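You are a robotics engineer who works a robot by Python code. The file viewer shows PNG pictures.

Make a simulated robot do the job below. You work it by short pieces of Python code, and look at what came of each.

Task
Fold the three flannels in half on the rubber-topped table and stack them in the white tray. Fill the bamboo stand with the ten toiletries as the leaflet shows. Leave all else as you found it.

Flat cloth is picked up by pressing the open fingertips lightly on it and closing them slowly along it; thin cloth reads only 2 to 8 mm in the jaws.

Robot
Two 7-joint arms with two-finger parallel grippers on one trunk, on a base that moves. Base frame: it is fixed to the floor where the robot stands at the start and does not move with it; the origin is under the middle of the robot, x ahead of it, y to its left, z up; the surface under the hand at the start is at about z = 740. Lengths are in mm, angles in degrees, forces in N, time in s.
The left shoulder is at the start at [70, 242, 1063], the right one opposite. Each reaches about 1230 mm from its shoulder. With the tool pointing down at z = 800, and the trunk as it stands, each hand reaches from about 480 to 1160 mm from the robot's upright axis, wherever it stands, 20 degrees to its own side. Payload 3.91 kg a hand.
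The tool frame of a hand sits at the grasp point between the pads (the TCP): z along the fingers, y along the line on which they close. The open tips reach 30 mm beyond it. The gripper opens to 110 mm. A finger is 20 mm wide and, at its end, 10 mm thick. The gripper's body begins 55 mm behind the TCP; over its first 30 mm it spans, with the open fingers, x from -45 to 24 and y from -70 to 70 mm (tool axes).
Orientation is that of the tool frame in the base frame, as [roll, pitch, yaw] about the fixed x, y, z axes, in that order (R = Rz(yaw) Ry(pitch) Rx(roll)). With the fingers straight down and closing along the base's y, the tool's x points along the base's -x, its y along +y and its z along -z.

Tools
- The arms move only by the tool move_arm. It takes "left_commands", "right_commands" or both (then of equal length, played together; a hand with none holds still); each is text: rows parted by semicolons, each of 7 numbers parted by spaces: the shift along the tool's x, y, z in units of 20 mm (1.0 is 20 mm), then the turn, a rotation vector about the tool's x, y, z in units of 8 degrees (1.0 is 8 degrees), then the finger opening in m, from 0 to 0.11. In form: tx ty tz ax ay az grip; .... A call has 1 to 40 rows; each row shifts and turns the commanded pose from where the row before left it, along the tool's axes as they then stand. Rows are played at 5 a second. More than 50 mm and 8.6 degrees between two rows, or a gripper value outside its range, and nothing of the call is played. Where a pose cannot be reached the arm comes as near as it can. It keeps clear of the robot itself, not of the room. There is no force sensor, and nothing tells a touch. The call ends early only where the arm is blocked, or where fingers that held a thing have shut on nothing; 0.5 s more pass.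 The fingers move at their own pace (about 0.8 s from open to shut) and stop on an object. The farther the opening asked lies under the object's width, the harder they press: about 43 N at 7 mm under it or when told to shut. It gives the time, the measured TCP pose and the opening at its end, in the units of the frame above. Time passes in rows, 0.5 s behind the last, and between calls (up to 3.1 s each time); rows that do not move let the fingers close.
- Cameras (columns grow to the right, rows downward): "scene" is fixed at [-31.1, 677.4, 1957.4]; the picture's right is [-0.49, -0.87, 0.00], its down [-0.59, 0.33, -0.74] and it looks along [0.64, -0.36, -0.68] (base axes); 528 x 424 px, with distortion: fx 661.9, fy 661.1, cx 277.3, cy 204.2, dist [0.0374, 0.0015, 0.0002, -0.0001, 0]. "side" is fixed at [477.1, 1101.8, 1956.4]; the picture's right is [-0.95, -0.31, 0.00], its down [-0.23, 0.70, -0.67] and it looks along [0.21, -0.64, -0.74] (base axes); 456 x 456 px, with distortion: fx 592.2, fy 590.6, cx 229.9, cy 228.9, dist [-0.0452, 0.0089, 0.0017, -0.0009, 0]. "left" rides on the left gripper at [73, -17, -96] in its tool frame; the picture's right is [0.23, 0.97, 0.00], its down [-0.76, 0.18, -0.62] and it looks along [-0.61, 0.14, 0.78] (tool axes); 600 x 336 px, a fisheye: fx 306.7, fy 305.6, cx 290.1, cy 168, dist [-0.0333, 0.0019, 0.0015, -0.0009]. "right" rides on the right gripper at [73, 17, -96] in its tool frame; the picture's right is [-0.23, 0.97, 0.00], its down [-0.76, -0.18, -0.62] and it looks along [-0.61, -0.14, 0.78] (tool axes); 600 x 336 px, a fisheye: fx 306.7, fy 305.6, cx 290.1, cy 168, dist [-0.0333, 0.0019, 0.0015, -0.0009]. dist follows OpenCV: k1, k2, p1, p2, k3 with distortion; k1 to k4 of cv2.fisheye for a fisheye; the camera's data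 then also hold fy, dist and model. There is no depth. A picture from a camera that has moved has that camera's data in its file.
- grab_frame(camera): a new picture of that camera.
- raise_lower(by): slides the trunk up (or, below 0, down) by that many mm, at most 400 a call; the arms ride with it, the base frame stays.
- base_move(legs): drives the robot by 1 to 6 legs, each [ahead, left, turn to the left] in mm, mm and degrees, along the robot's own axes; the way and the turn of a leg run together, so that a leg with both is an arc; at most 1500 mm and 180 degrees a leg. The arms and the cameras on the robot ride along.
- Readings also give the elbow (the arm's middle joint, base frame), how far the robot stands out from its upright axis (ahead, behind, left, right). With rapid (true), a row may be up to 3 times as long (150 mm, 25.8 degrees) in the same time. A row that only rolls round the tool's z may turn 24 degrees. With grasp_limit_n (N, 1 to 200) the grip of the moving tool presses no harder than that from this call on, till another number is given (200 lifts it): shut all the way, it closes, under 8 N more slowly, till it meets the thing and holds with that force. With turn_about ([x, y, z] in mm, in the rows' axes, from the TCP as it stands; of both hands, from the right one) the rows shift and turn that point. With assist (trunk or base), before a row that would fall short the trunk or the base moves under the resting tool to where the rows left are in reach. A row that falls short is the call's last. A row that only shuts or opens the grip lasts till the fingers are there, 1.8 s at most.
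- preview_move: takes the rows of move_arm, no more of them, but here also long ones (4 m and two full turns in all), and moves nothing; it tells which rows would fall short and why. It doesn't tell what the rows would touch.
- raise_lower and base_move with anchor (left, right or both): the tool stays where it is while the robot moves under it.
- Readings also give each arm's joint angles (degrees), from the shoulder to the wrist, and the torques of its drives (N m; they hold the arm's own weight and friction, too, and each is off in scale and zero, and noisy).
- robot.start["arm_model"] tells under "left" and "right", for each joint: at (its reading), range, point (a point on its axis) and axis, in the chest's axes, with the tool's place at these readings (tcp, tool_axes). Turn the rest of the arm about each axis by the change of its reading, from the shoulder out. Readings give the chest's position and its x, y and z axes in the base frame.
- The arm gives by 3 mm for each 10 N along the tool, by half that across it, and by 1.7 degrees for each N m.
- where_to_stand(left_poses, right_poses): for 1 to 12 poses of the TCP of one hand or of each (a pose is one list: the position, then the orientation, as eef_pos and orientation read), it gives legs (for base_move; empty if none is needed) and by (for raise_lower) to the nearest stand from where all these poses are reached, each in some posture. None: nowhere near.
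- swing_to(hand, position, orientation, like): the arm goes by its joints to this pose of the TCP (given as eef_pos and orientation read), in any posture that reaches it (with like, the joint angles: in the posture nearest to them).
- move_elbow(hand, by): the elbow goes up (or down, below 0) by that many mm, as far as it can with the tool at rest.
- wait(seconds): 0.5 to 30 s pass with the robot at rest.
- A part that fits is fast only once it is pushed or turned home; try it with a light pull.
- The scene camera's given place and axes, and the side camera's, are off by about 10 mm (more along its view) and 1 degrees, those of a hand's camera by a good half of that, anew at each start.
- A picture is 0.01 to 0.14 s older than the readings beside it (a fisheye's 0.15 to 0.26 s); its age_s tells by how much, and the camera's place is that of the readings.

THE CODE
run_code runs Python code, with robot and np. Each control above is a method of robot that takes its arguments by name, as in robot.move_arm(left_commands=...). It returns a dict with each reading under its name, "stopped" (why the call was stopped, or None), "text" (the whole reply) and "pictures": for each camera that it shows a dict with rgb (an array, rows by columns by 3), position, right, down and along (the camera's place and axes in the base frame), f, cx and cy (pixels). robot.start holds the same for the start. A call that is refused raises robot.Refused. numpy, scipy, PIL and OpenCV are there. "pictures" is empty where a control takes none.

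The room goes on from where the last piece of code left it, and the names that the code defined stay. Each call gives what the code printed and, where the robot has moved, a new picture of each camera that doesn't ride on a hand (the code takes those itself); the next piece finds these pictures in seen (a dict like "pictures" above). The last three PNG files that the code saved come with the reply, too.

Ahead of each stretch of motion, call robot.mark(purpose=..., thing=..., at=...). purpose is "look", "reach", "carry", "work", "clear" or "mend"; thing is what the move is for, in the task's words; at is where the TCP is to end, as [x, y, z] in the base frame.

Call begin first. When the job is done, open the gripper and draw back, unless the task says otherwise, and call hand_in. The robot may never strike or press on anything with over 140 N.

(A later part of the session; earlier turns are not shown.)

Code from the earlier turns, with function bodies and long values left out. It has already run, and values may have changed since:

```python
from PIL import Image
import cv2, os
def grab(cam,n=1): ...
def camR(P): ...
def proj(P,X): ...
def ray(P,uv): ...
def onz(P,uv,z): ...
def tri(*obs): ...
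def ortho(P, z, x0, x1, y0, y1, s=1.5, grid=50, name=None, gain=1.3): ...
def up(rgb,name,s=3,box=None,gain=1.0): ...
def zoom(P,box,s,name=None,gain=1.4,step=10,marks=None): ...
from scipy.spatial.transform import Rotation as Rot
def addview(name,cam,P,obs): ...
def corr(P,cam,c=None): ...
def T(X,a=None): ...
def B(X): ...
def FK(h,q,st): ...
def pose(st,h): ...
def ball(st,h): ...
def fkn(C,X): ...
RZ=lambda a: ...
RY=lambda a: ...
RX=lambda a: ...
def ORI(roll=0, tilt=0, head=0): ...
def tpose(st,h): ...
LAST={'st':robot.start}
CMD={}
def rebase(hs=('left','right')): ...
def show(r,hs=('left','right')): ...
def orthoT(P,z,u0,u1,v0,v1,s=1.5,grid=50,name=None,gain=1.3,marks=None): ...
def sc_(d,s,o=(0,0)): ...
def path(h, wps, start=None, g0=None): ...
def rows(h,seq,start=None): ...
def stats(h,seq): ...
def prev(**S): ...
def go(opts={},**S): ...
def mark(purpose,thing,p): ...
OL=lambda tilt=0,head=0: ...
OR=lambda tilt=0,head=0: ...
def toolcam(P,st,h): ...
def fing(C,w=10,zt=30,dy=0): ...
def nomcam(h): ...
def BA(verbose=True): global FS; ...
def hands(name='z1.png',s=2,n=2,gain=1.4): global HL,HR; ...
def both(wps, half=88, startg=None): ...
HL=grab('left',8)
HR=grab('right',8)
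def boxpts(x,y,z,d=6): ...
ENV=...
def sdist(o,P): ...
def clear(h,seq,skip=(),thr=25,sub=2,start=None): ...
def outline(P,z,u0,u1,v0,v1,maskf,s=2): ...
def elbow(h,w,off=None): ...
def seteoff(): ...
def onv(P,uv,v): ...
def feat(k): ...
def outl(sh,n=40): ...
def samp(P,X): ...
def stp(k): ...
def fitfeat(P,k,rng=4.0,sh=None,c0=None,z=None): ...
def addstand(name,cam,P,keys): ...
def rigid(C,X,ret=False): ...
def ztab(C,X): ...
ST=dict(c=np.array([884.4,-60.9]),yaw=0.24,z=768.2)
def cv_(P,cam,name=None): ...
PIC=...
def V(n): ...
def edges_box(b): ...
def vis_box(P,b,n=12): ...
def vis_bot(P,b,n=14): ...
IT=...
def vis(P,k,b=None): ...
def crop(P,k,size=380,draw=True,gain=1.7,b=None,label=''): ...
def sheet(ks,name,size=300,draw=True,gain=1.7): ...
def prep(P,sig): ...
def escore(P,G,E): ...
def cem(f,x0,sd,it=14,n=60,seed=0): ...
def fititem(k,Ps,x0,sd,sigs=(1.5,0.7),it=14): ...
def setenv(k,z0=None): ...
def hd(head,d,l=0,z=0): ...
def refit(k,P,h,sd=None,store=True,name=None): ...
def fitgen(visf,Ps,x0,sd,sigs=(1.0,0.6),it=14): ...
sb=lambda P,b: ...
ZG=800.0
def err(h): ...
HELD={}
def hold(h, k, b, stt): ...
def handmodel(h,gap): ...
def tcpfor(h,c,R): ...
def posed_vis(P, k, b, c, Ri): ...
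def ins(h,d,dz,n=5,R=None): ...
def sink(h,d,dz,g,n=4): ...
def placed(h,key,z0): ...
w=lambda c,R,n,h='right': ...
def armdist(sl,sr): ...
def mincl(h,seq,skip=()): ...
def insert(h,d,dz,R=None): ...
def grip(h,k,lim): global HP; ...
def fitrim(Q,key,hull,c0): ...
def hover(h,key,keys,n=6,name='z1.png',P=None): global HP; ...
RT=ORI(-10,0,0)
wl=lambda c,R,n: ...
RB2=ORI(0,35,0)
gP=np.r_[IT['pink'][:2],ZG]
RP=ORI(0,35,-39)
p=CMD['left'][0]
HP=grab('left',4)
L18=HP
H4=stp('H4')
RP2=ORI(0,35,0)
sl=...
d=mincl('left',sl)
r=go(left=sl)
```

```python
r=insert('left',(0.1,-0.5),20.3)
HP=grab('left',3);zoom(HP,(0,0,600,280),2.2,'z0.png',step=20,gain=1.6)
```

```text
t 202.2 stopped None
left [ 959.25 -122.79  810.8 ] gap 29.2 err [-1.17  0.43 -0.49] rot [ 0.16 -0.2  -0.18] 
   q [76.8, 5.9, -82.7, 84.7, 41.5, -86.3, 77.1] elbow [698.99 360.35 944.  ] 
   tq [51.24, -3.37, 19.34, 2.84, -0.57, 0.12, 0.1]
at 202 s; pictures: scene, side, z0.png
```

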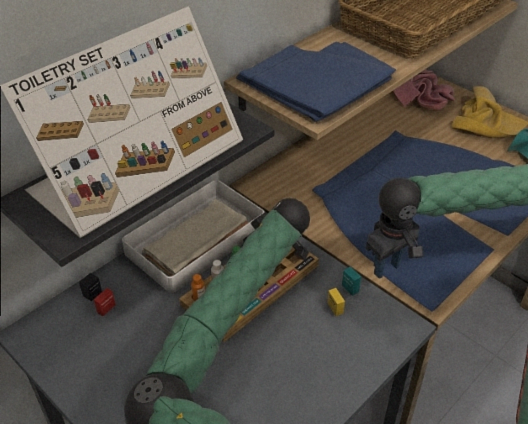

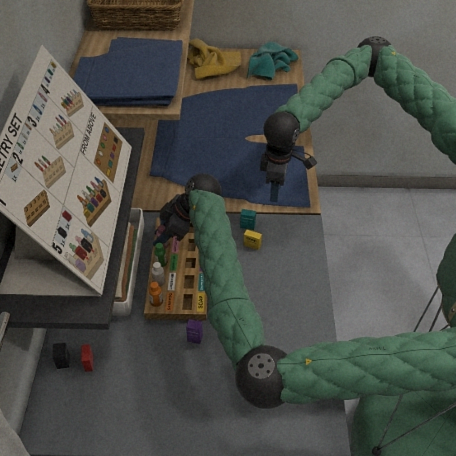

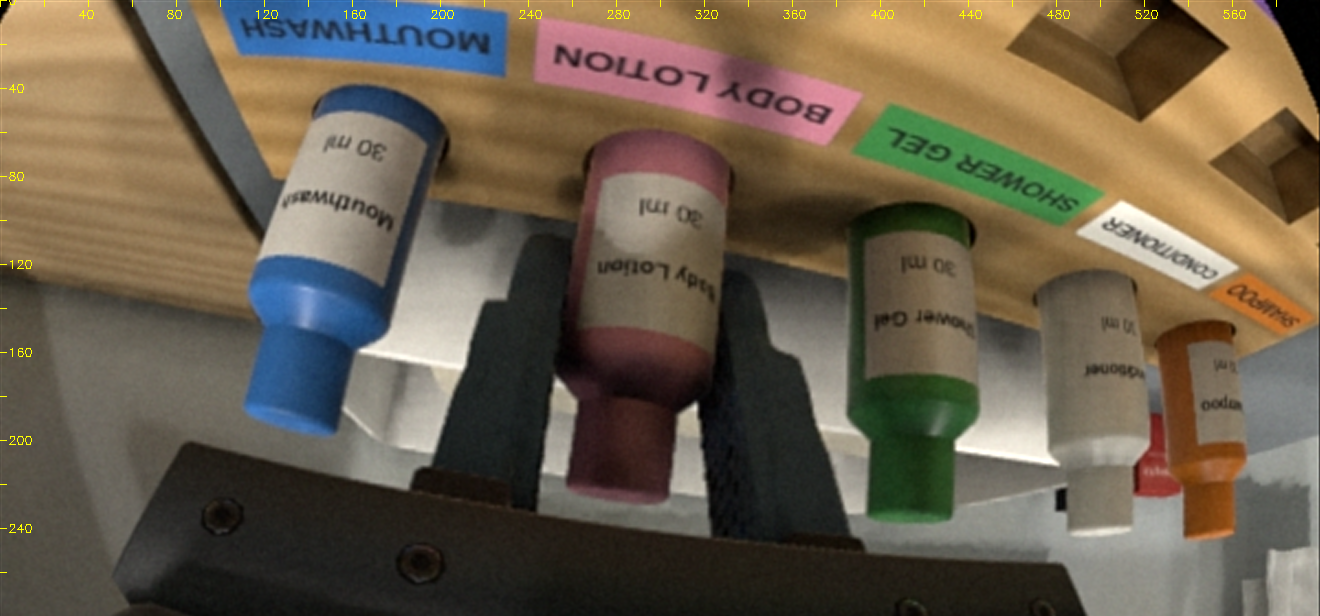

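```python
placed('left','H4',752);seteoff()
gU=np.r_[IT['purple'][:2],797];RU=ORI(-12.5,0,0);gT=np.r_[IT['teal'][:2],796];p=CMD['left'][0]
sl=path('left',[(p,None,0.041,1),(p+hd(0,-26,0,30),RP2,0.041,3),((890,-70,868),ORI(0,30,-2),0.042,3),((858,70,872),ORI(0,13,-8),0.042,5),(gU+[0,-2,52],ORI(-12.5,1,0),0.042,4),(gU+[0,0,16],RU,0.042,3),(gU,RU,0.042,3)])
sr=path('right',[(None,None,None,8),((728,-223,852),RT,0.04,7),(gT+[0,0,16],RT,0.04,4),(gT,RT,0.04,3)])
d=mincl('left',sl);d2=mincl('right',sr);armdist(sl,sr);prev(left=sl,right=sr);
```

```text
eoff {'left': np.float64(-67.07529014091688), 'right': np.float64(-27.914101879476448)}
left wrist dist 696..828 finger-pink 5@2; finger-purple 8@17; finger-pinkcap 9@4; finger-blue 11@0; finger-green 12@1; finger-stand 13@0; finger-bluecap 16@0; finger-greencap 17@4; finger-table 24@21; body-greencap 32@0; body-pinkcap 32@0; body-bluecap 32@0; finger-trayF 34@0
right wrist dist 506..575 finger-teal 8@17; finger-yellow 19@21; finger-table 23@21
arm gap min 94 @3
left: 22 rows, max 31.7 mm 3.6 deg
right: 22 rows, max 14.1 mm 0.0 deg
every row is in reach
at 202 s; pictures: scene, side
```

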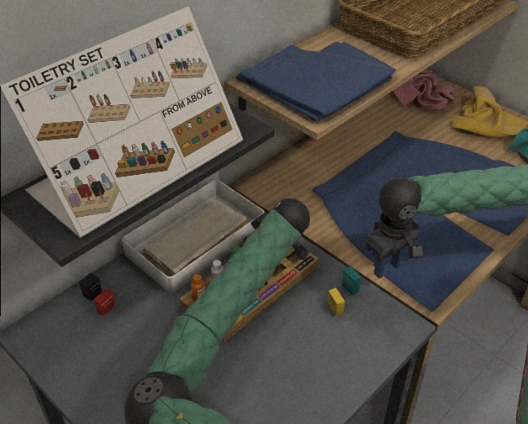

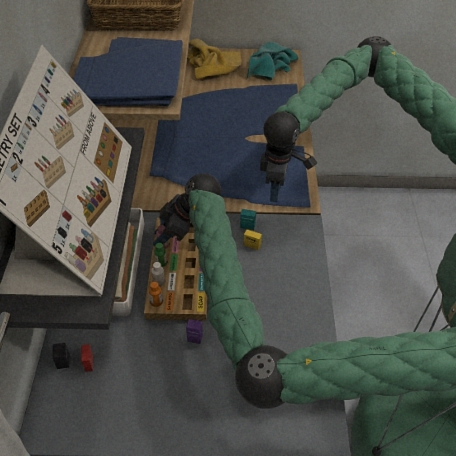

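```python
scv=grab('scene',6);sdv=grab('side',6)
for k in('purple','teal','yellow','red','black'):
    x,s=fititem(k,[corr(scv,'scene'),corr(sdv,'side')],IT[k][:6],[2,2,3,0,0,0]);print(k,np.array(IT[k][:3]),x[:3],round(s,2))
    if k in('purple','teal'): assert np.abs(x[:2]-IT[k][:2]).max()<2.5
mark('reach','purple cotton buds box and teal shower cap box',gU)
r=go(left=sl,right=sr)
hands(n=5,gain=1.6)
Image.fromarray(np.hstack([refit('purple',HL,'left',store=False),refit('teal',HR,'right',store=False)])).save('z2.png')
```

```text
purple [861.  150.6  77.5] [860.88 150.36  83.43] 0.26
teal [ 735.1 -220.6   80. ] [ 735.32 -220.33   80.28] 0.51
yellow [ 722.7 -149.6   68.8] [ 723.03 -149.91   66.52] 0.53
red [1101.7  224.3    9.7] [1102.08  223.69    9.47] 0.51
black [1161.7  221.     9.6] [1162.28  220.15   10.12] 0.44
t 207.3 stopped None
left [860.78 151.68 797.5 ] gap 41.2 err [-0.22  1.08  0.5 ] rot [ 0.34  0.13 -0.4 ] 
   q [71.9, 31.6, -74.0, 102.2, 75.8, -99.2, 54.6] elbow [629.96 595.33 924.  ] 
   tq [47.38, 2.99, 19.66, 2.61, 0.03, 0.03, 0.04]
right [ 733.69 -220.47  795.7 ] gap 41.2 err [-1.41  0.13 -0.3 ] rot [ 0.05 -0.31 -0.4 ] 
   q [74.6, 65.0, -80.4, 122.7, 81.5, -89.4, 67.4] elbow [ 420.65 -616.91 1000.  ] 
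   tq [33.33, 6.44, 17.31, -2.04, 0.08, 0.03, -0.57]
purple was [861.  150.6  77.5] now [860.17 150.98  79.78] 0.368
teal was [ 735.1 -220.6   80. ] now [ 735.01 -220.02   79.14] 0.429
at 207 s; pictures: scene, side, z1.png, z2.png
```

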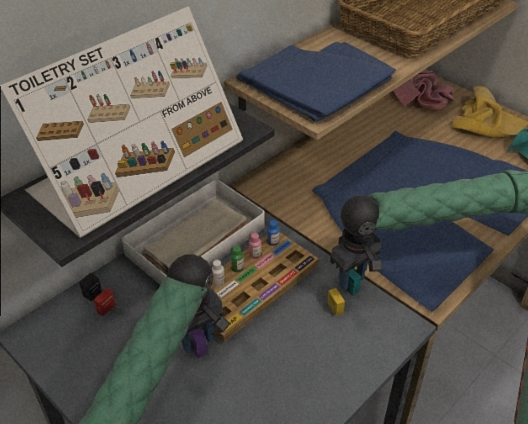

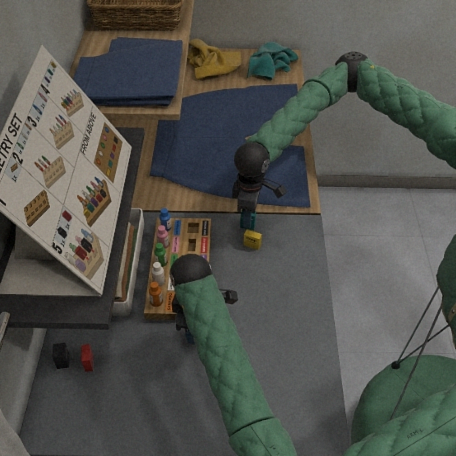

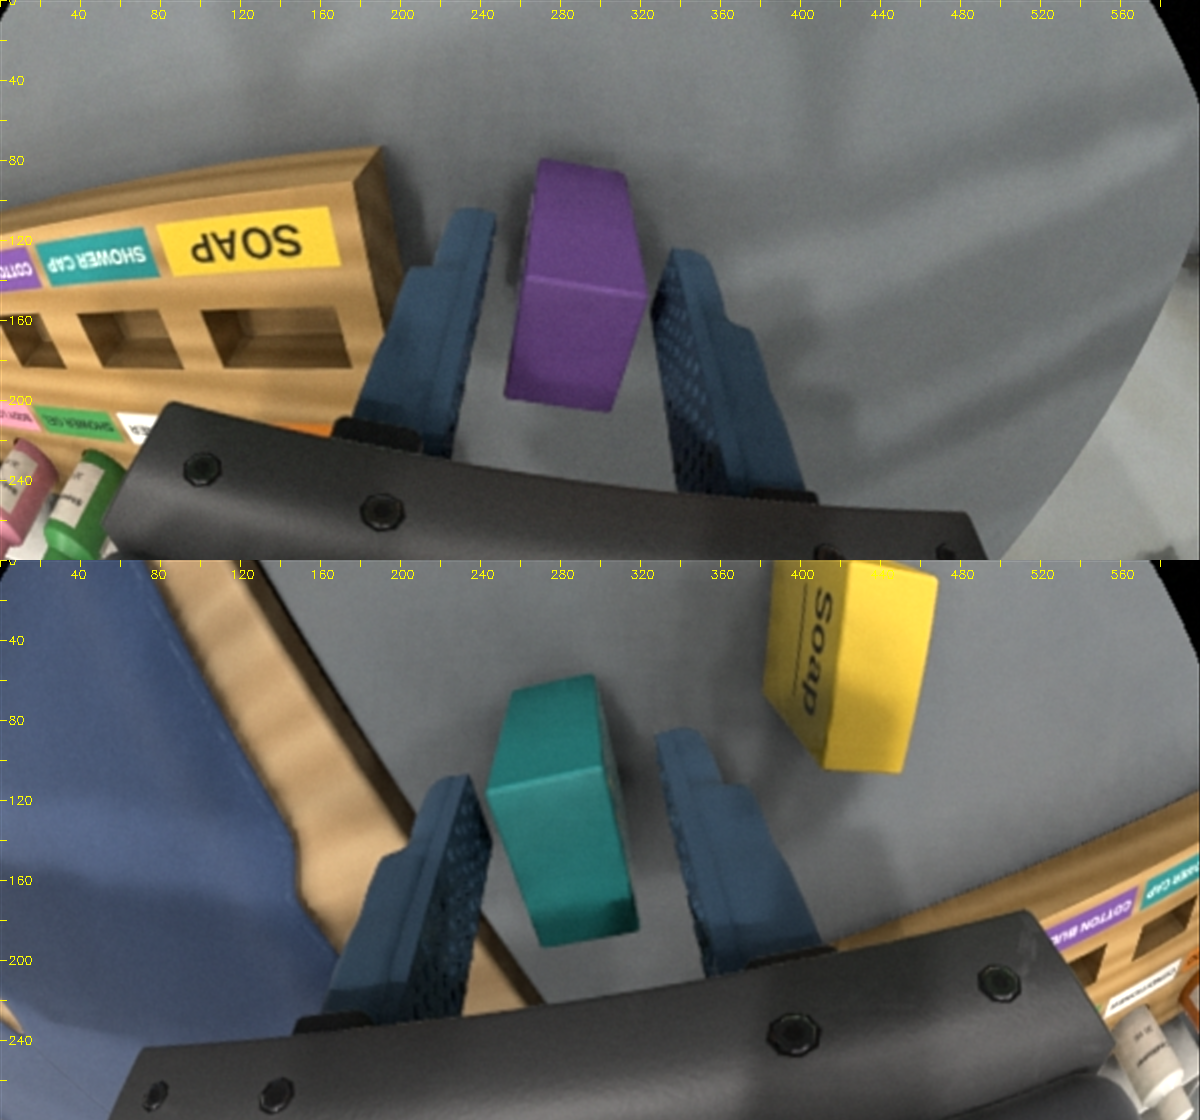

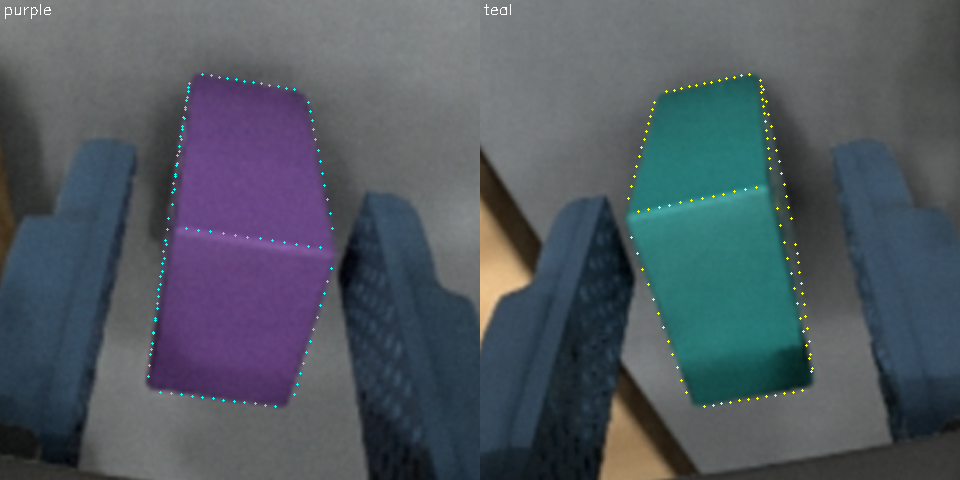

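```python
r=go({'grasp_limit_n':6},left=path('left',[(None,None,0.0,1)]),right=path('right',[(None,None,0.0,1)]))
hands(n=5,gain=1.6)
Image.fromarray(np.hstack([refit('purple',HL,'left'),refit('teal',HR,'right')])).save('z2.png')
print(r['text'][:200])
```

```text
t 209.8 stopped None
left [860.59 151.74 797.9 ] gap 23.6 err [-0.41  1.14  0.9 ] rot [ 0.46  0.21 -0.1 ] 
   q [72.5, 31.8, -74.7, 102.2, 76.2, -98.8, 55.0] elbow [630.25 596.29 929.  ] 
   tq [47.08, 1.96, 19.77, 2.22, -0.05, -0.11, 0.01]
right [ 734.17 -220.61  796.4 ] gap 21.4 err [-0.93 -0.01  0.4 ] rot [ 0.18 -0.13 -0.4 ] 
   q [74.6, 65.0, -80.3, 122.6, 81.7, -89.5, 67.3] elbow [ 420.65 -616.91 1000.  ] 
   tq [33.67, 6.77, 17.71, -1.55, 0.2, -0.06, -0.44]
purple was [861.  150.6  77.5] now [861.86 152.53  79.84] 0.365
teal was [ 735.1 -220.6   80. ] now [ 735.3  -220.9    75.62] 0.401
time: 209.8
left_eef_pos: [780.0, 394.0, 797.9]
left_orientation: [179.6, -0.3, -175.8]
left_finger_gap: 23.6
left_joint angles: [72.5, 31.8, -74.7, 102.2, 76.2, -98.8, 55.0]
left_joint torques: [47.0
at 210 s; pictures: scene, side, z1.png, z2.png
```

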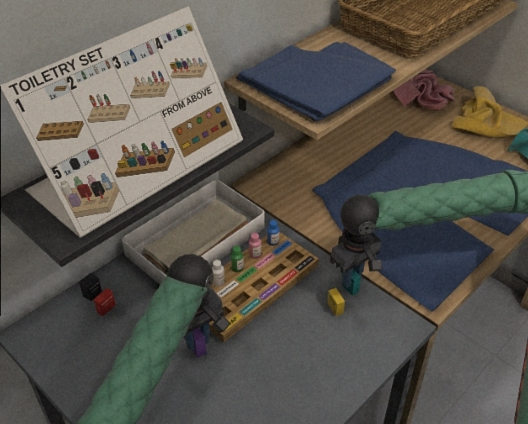

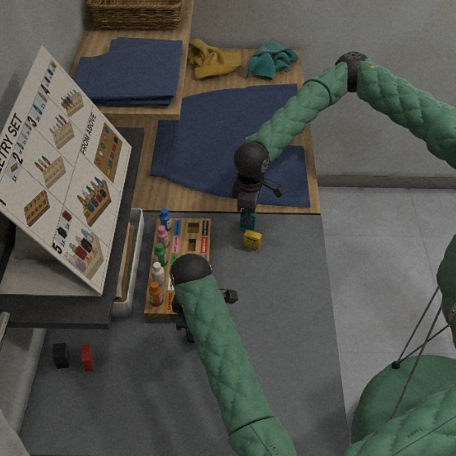

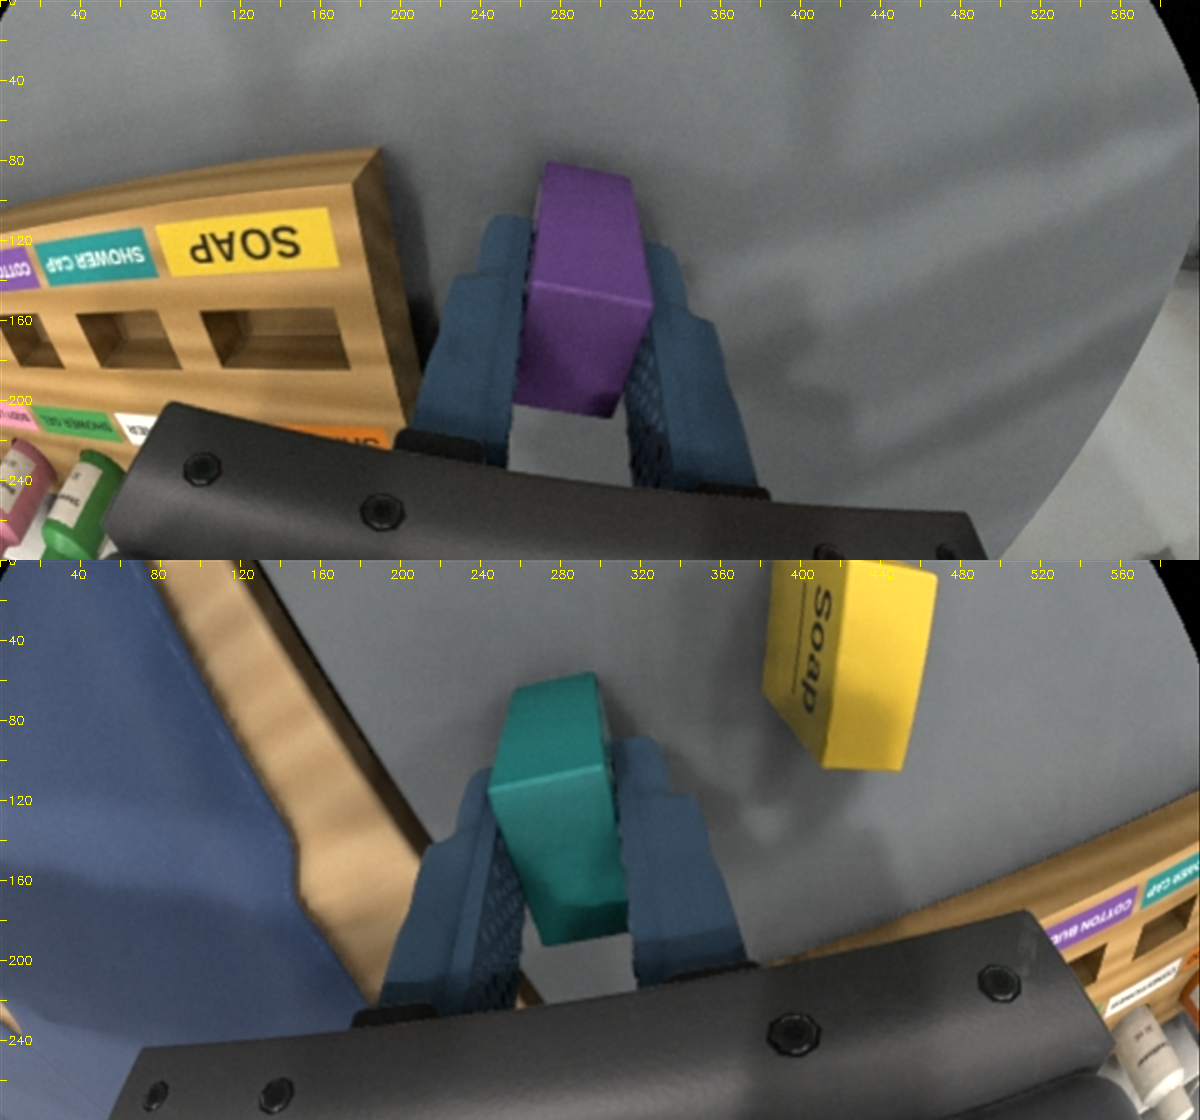

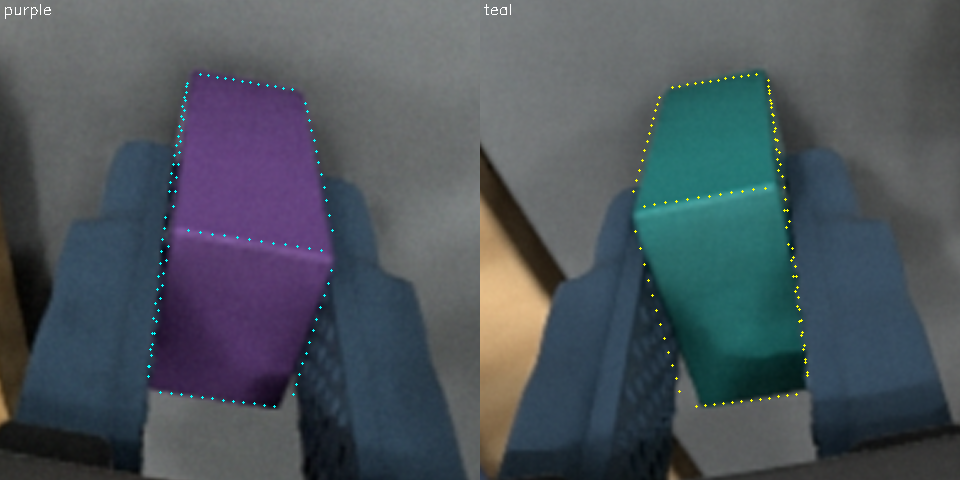

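```python
def holdbox(h,k,thin=True):
    p,R=tpose(LAST['st'],h);b=list(IT[k][:6]);y=R[:2,1]/np.linalg.norm(R[:2,1]);o=np.array(b[:2])-p[:2];lat=o@y;b[:2]=p[:2]+o-lat*y
    a=np.degrees(np.arctan2(y[1],y[0]))-(0 if thin else 90);b[2]=a+180*round((b[2]-a)/180);print(k,'lateral seen',round(lat,2),'yaw',round(b[2],1))
    hold(h,k,b,LAST['st'])
holdbox('left','purple');holdbox('right','teal');seteoff()
P3=stp('P3');RU2=ORI(-90+0.24,0,0)
sl=path('left',[wl((861,151,762),RU,3),wl((866,120,790),ORI(-28,0,0),4),wl((876,30,795),ORI(-62,0,0),5),wl((P3[0]-1,P3[1]+12,789),ORI(-86,0,0),5),wl((P3[0],P3[1],780),RU2,3),wl((P3[0],P3[1],772),RU2,3)])
d=mincl('left',sl);armdist(sl,[CMD['right']+(0.022,)]*len(sl));print(stats('left',sl))
assert min(v for k,v in d.items() if k not in('item-table','item-stand'))>10
mark('carry','purple cotton buds box',(P3[0],P3[1],809))
r=go(left=sl)
def hoverbox(h,key,keys,n=6,P=None):
    global HP
    P=grab(h,n) if P is None else P;HP=P;Q=corr(P,h);H=HELD[h];k=H['k'];b=H['b'];p,R=tpose(LAST['st'],h);c0=p+R@H['c'];R0=R@H['R']
    gap=LAST['st'][h+'_finger_gap']/2
    fh=[cv2.convexHull(proj(Q,B(boxpts((-10,10),(s*gap,s*(gap+12)) if s>0 else(s*(gap+12),s*gap),(-55,30),10)@R.T+p)).astype(np.float32)) for s in(-1,1)]
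    E0=posed_vis(Q,k,b,c0,R0);o=T(Q['position']);keep=[]
    for e in E0:
        U=proj(Q,B(e));loc=(e-p)@R
        # drop points that lie on or behind a finger
        m=np.array([any(cv2.pointPolygonTest(f,(float(a),float(b_)),True)>-2 for f in fh) for a,b_ in U])&((loc[:,0]<11)&(loc[:,2]<45)|(np.abs(loc[:,1])<0))
        if (~m).sum()>=3: keep.append((e[~m]-c0)@R0)
    def mk(x): return c0+np.r_[x[:2],0],Rot.from_rotvec(np.radians(x[2])*R[:,1]).as_matrix()@R0
    def vf(P_,x):
        c,Ri=mk(x);return [e@Ri.T+c for e in keep]
    x,s=fitgen(vf,[Q],np.zeros(3),[.7,.7,.6],sigs=(0.8,0.55),it=12);c,Ri=mk(x)
    print('item base',c,'fit change',x,'lean',np.degrees(Ri[:2,2]),'yaw',np.degrees(np.arctan2(Ri[1,0],Ri[0,0])).round(2))
    D=[]
    for kk in keys.split():
        cc,s=fitfeat(Q,kk,rng=3.5);D.append(cc-stp(kk));print(' ',kk,D[-1],round(s,2),end='')
    d=np.median(D,0) if D else np.zeros(2)
    m2=proj(Q,B(np.vstack(vf(Q,x))));hull=cv2.convexHull(proj(Q,B((H['pts']-H['c'])@H['R']@Ri.T+c)).astype(np.float32))
    tgt,fr=fitrim(Q,key,hull,stp(key)+d)
    print('\n by neighbours',stp(key)+d-c[:2],'by own rim (%.0f%% seen)'%(100*fr),tgt-c[:2],'by kinematics',stp(key)-c0[:2])
    O,_=outl(feat(key)[1],30);m1=proj(Q,B(np.c_[O+tgt,np.full(len(O),ST['z'])]))
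    cc=m1.mean(0);s=7;hw=80;im=zoom(P,(cc[0]-hw,cc[1]-55,cc[0]+hw,cc[1]+85),s,step=0,gain=1.9)
    for m,col in((m1,(0,255,255)),(m2,(255,255,0))):
        for q in m: cv2.circle(im,tuple(np.round((q-cc+[hw,55])*s).astype(int).tolist()),2,col,-1)
    Image.fromarray(im).save('z1.png');zoom(P,(0,0,600,280),2,'z0.png',step=20,gain=1.6)
    return tgt-c[:2],c,Ri
dU,c,Ri=hoverbox('left','P3','P2 Lb2 Lb3 La3 La2')
```

```text
purple lateral seen 1.05 yaw 77.4
left holds purple offset [  1.05  -0.23 -55.9 ]
teal lateral seen -0.08 yaw 79.6
right holds teal offset [  1.15  -0.21 -54.4 ]
eoff {'left': np.float64(-93.87647498347792), 'right': np.float64(-21.618158188647385)}
left wrist dist 716..819 item-table 1@0; item-stand 4@22; finger-stand 27@0; finger-table 27@0; finger-green 33@22; finger-greencap 38@19
arm gap min 95 @22
left: 23 rows, max 20.3 mm 6.8 deg
t 214.7 stopped None
left [883.6  -59.22 828.1 ] gap 23.6 err [-1.19  0.32  0.21] rot [ 0.3  -0.2  -0.14] 
   q [79.5, 11.1, -80.0, 86.4, 78.4, -97.1, -16.1] elbow [700.41 410.06 971.  ] 
   tq [51.25, -1.73, 20.02, 1.34, -0.08, -0.02, -0.02]
item base [883.33 -59.32 772.2 ] fit change [-0.08  0.96  1.87] lean [ 0.2  -1.87] yaw 0.11
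  P2 [-0.8 -0.4] 0.86  Lb2 [-1.1 -0.4] 0.57  Lb3 [-1.3  0.4] 0.67  La3 [-2.1  0.3] 0.57  La2 [-2.1 -0.9] 0.74
 by neighbours [-0.23 -1.98] by own rim (50% seen) [ 0.07 -1.38] by kinematics [ 1.   -0.61]
at 215 s; pictures: scene, side, z1.png, z0.png
```

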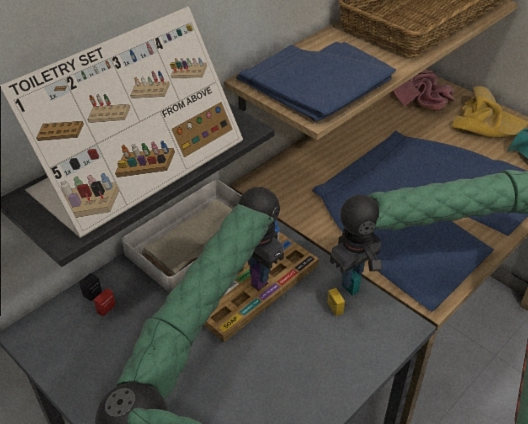

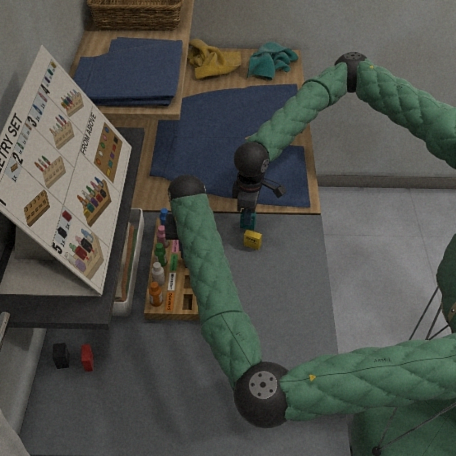

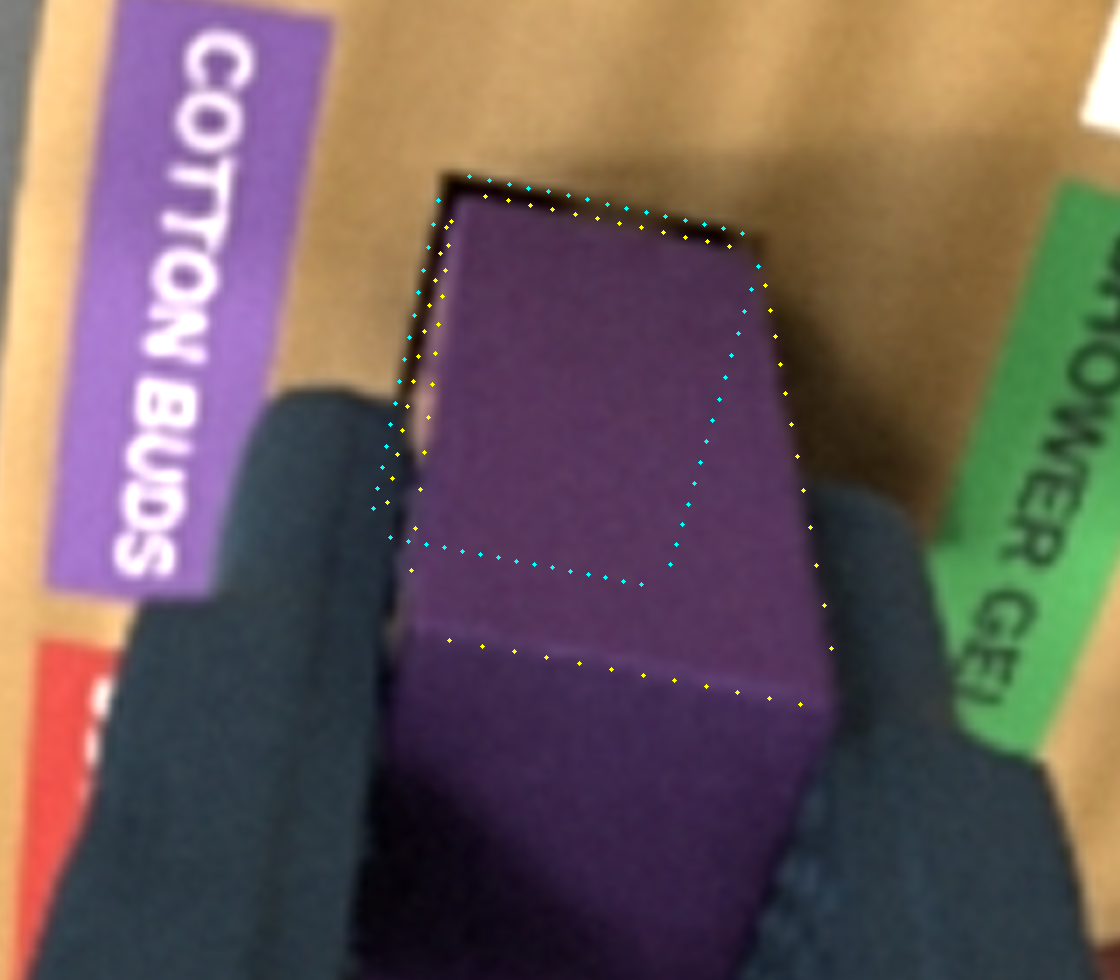

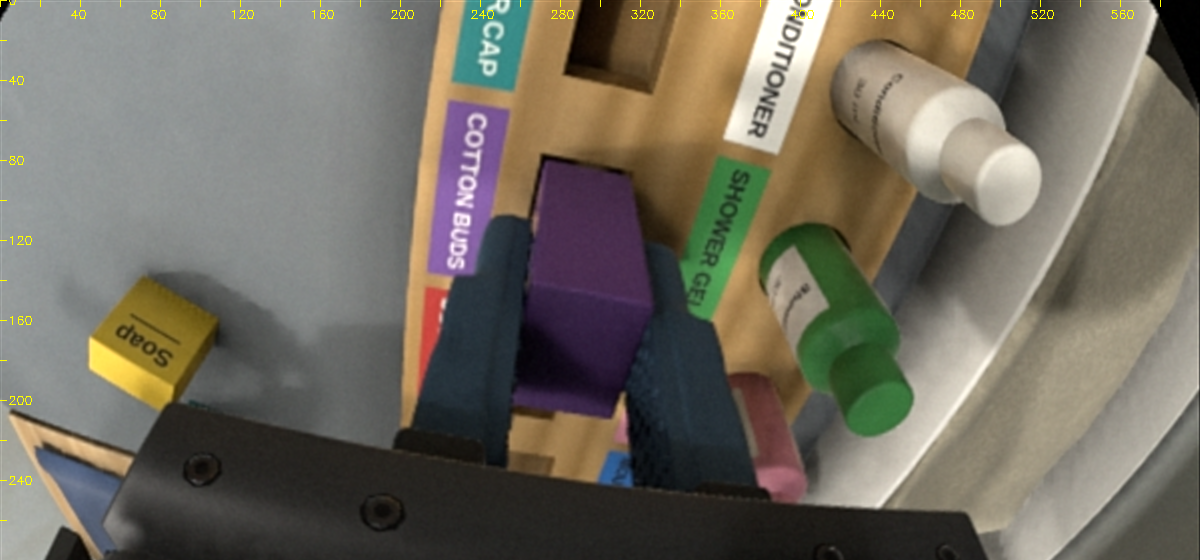

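```python
print(ENV.keys()); print(tpose(LAST['st'],'left'))
```

```text
dict_keys(['shelf', 'leaflet', 'wall', 'trayF', 'trayB', 'trayL', 'trayR', 'stand', 'table', 'wshelf', 'yellow', 'red', 'black', 'brR', 'brL', 'towel', 'white', 'whitecap', 'green', 'greencap', 'orange', 'orangecap', 'blue', 'bluecap', 'pink', 'pinkcap'])
(array([883.6 , -59.22, 828.1 ]), array([[-0.  ,  1.  ,  0.  ],
       [ 1.  ,  0.  ,  0.01],
       [ 0.01,  0.  , -1.  ]]))
at 215 s; pictures: none, as the robot has not moved
```

```python
d,c,Ri=hoverbox('left','P3','P2 P4',n=8)
```

```text
item base [883.33 -59.32 772.2 ] fit change [-0.08  0.96  1.88] lean [ 0.2  -1.88] yaw 0.11
  P2 [-0.8 -0.5] 0.85  P4 [0.9 1.4] 0.56
 by neighbours [ 1.12 -1.13] by own rim (26% seen) [-1.18 -1.38] by kinematics [ 1.   -0.61]
at 215 s; pictures: z1.png, z0.png
```

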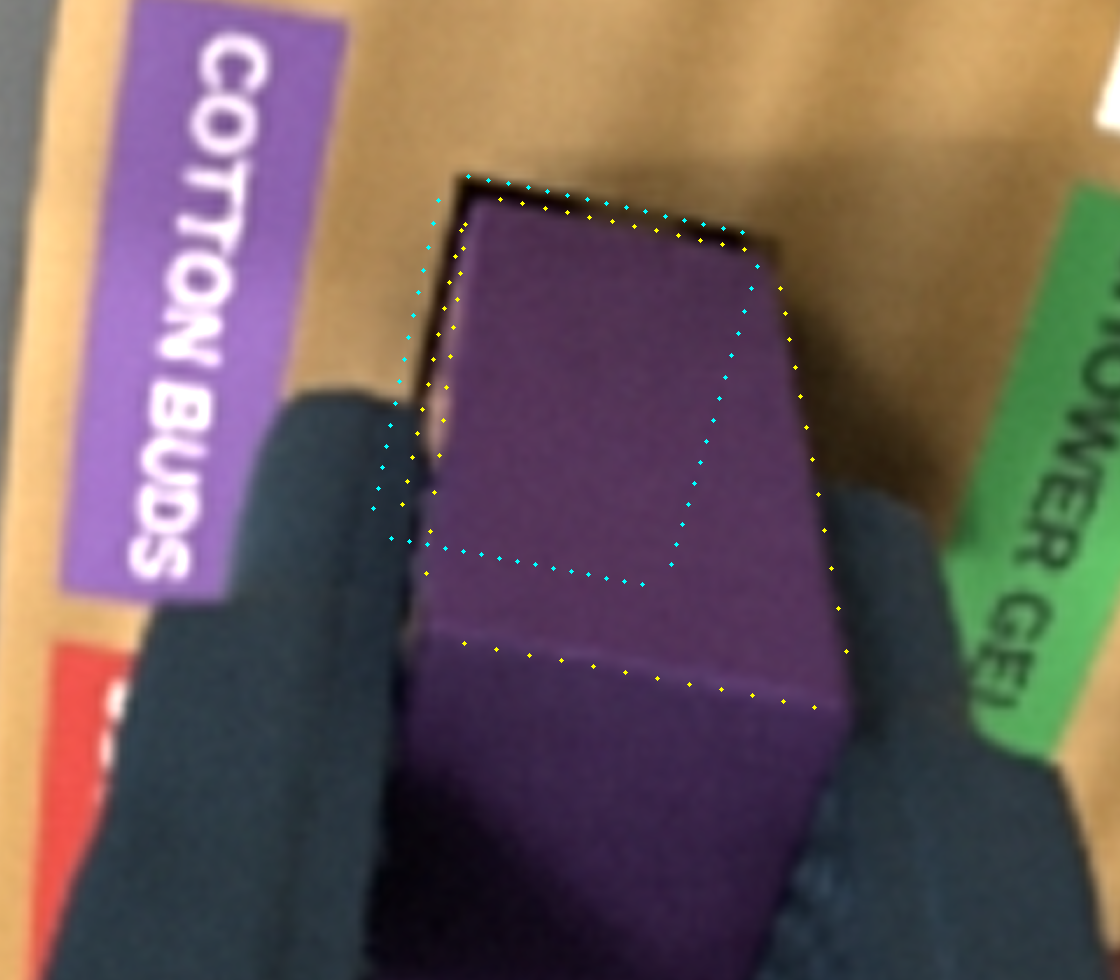

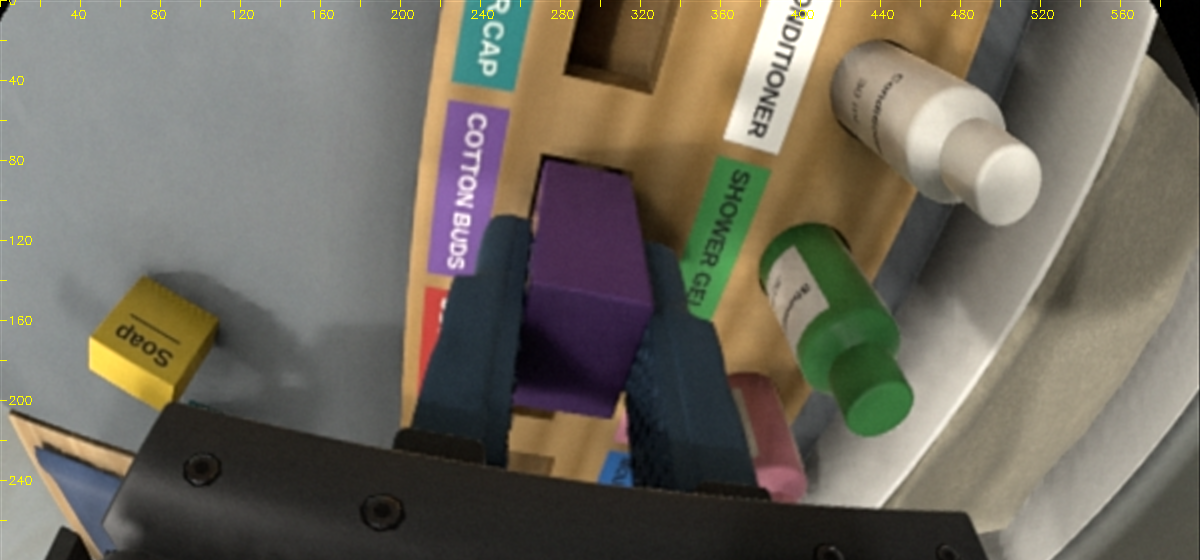

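```python
mark('carry','cotton buds box',np.r_[stp('P3'),809])
r=ins('left',(0.0,-0.8),9.5)
print(tpose(LAST['st'],'left'),CMD['left'][0])
P=grab('left',4);zoom(P,(210,20,370,200),6,'z1.png',step=0,gain=1.9)
```

```text
t 216.3 stopped None
left [883.8  -59.59 818.4 ] gap 23.6 err [-0.99  0.75  0.01] rot [ 0.3  -0.2  -0.14] 
   q [79.0, 11.1, -80.3, 86.2, 77.9, -96.6, -16.2] elbow [699.17 409.39 966.  ] 
   tq [51.85, -1.86, 19.65, 1.67, -0.15, -0.04, 0.06]
(array([883.8 , -59.59, 818.4 ]), array([[-0.  ,  1.  ,  0.  ],
       [ 1.  ,  0.  ,  0.01],
       [ 0.01,  0.  , -1.  ]])) [884.78 -60.33 818.39]
at 216 s; pictures: scene, side, z1.png
```

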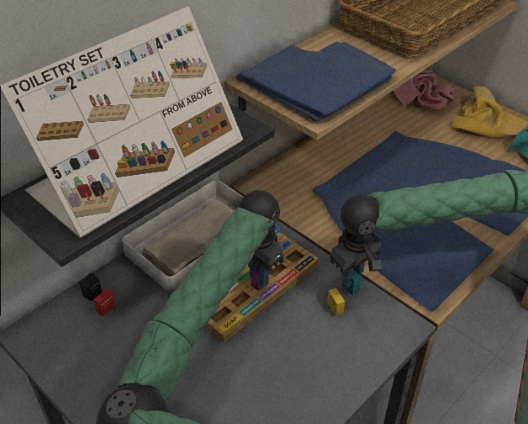

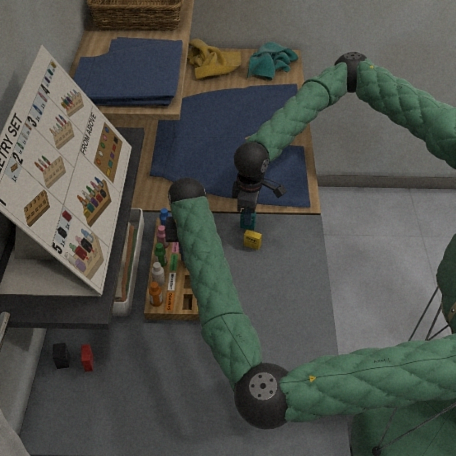

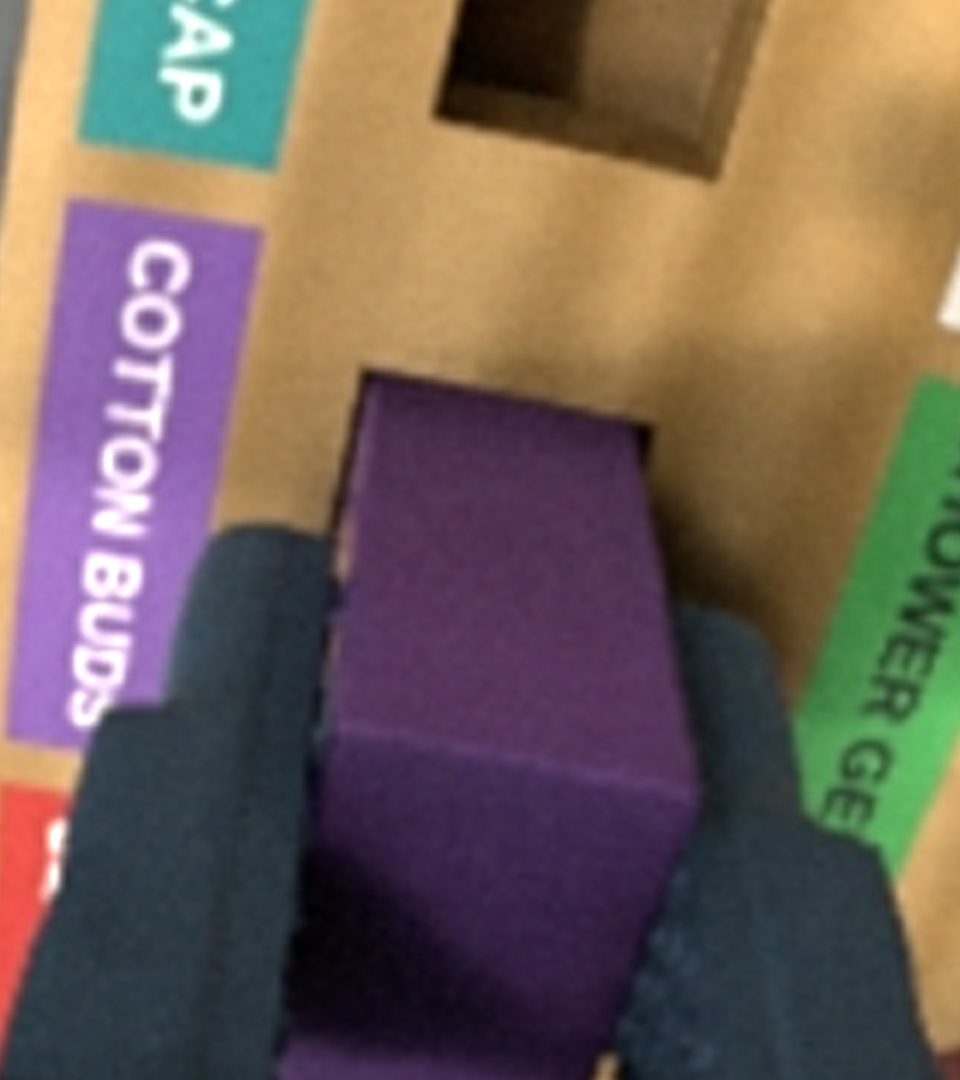

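```python
P=grab('left',10);Q=corr(P,'left')
cc,s=fitfeat(Q,'P2',rng=3.5);print(cc-stp('P2'),s)
O,_=outl(feat('P2')[1],40)
x0,y0,x1,y1=260,0,360,70;s=11
im=zoom(P,(x0,y0,x1,y1),s,step=0,gain=2.6).copy()
Image.fromarray(im).save('z0.png')
for z,col in((768.1,(0,255,255)),(756,(255,0,0)),(752,(0,255,0)),(748,(80,80,255))):
    for q in proj(Q,B(np.c_[O+cc,np.full(len(O),z)])): cv2.circle(im,tuple(np.round((q-[x0,y0]+0.5)*s).astype(int).tolist()),2,col,-1)
Image.fromarray(im).save('z1.png')
```

```text
[-0.5  0. ] 0.8662971
at 216 s; pictures: z0.png, z1.png
```

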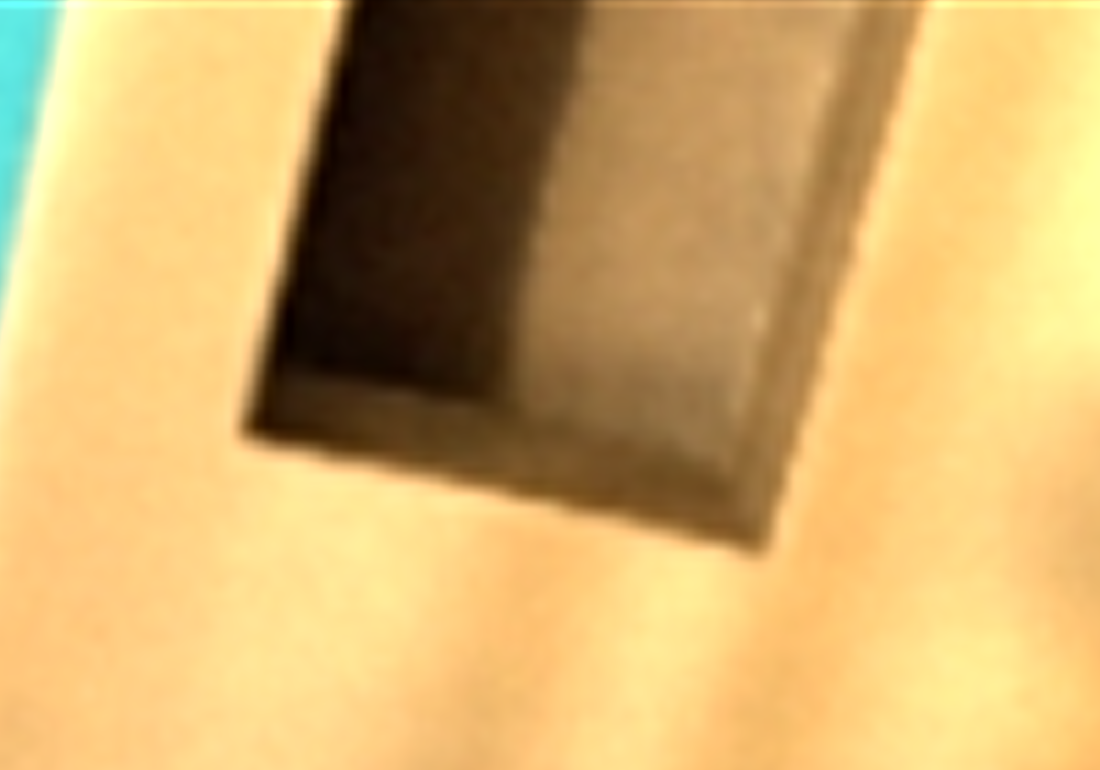

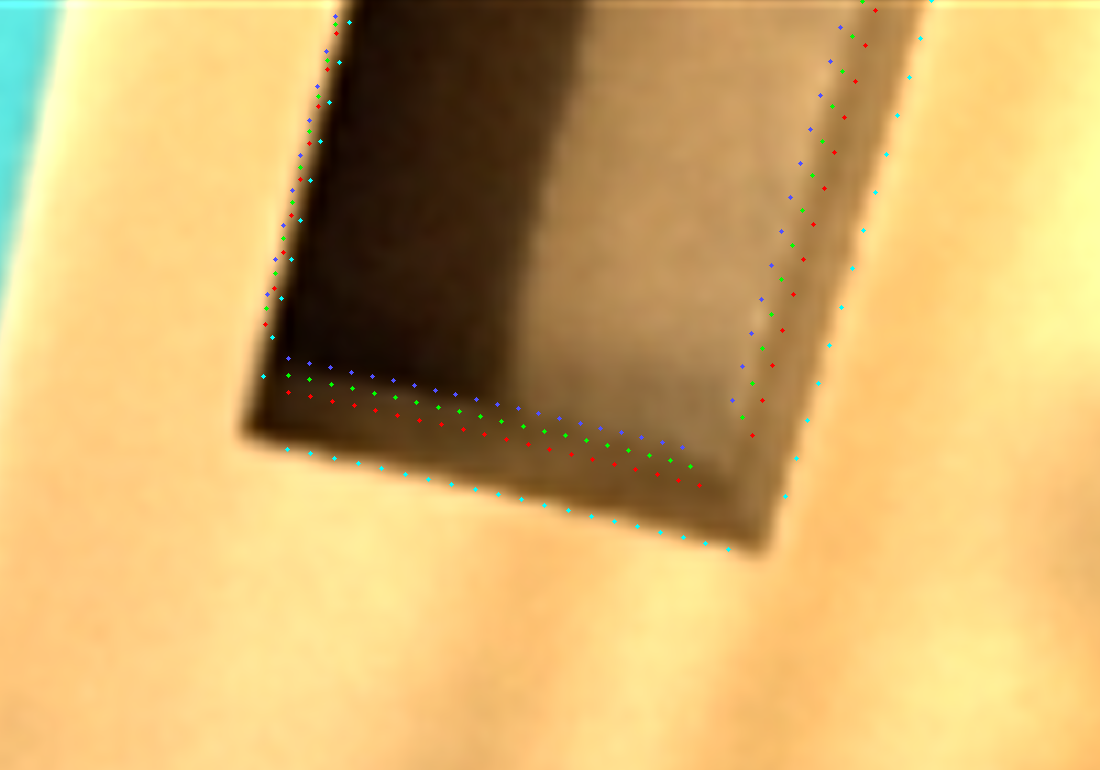

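```python
r=sink('left',(0,0),10.3,None)
print(tpose(LAST['st'],'left'))
P=grab('left',4);zoom(P,(210,20,370,200),5,'z0.png',step=0,gain=1.9)
mark('clear','cotton buds box',CMD['left'][0])
r=go(left=path('left',[(None,None,0.035,1),(None,None,0.035,1)]))
P=grab('left',4);zoom(P,(210,20,370,200),5,'z1.png',step=0,gain=1.9)
```

```text
t 217.5 stopped None
left [883.68 -58.93 808.3 ] gap 23.6 err [-1.1   1.41  0.21] rot [ 0.2  -0.2  -0.14] 
   q [78.4, 11.2, -80.5, 86.2, 77.3, -96.1, -16.3] elbow [698.5  410.64 960.  ] 
   tq [51.22, -1.15, 20.11, 2.15, -0.12, -0.1, 0.07]
(array([883.68, -58.93, 808.3 ]), array([[-0.,  1.,  0.],
       [ 1.,  0.,  0.],
       [ 0.,  0., -1.]]))
t 218.3 stopped None
left [883.97 -59.01 807.5 ] gap 34.6 err [-0.81  1.32 -0.59] rot [ 0.3  -0.2  -0.14] 
   q [78.3, 11.1, -80.6, 86.1, 77.3, -96.1, -16.4] elbow [698.21 409.68 960.  ] 
   tq [51.99, -2.03, 19.56, 1.95, -0.04, -0.1, 0.06]
at 218 s; pictures: scene, side, z0.png, z1.png
```

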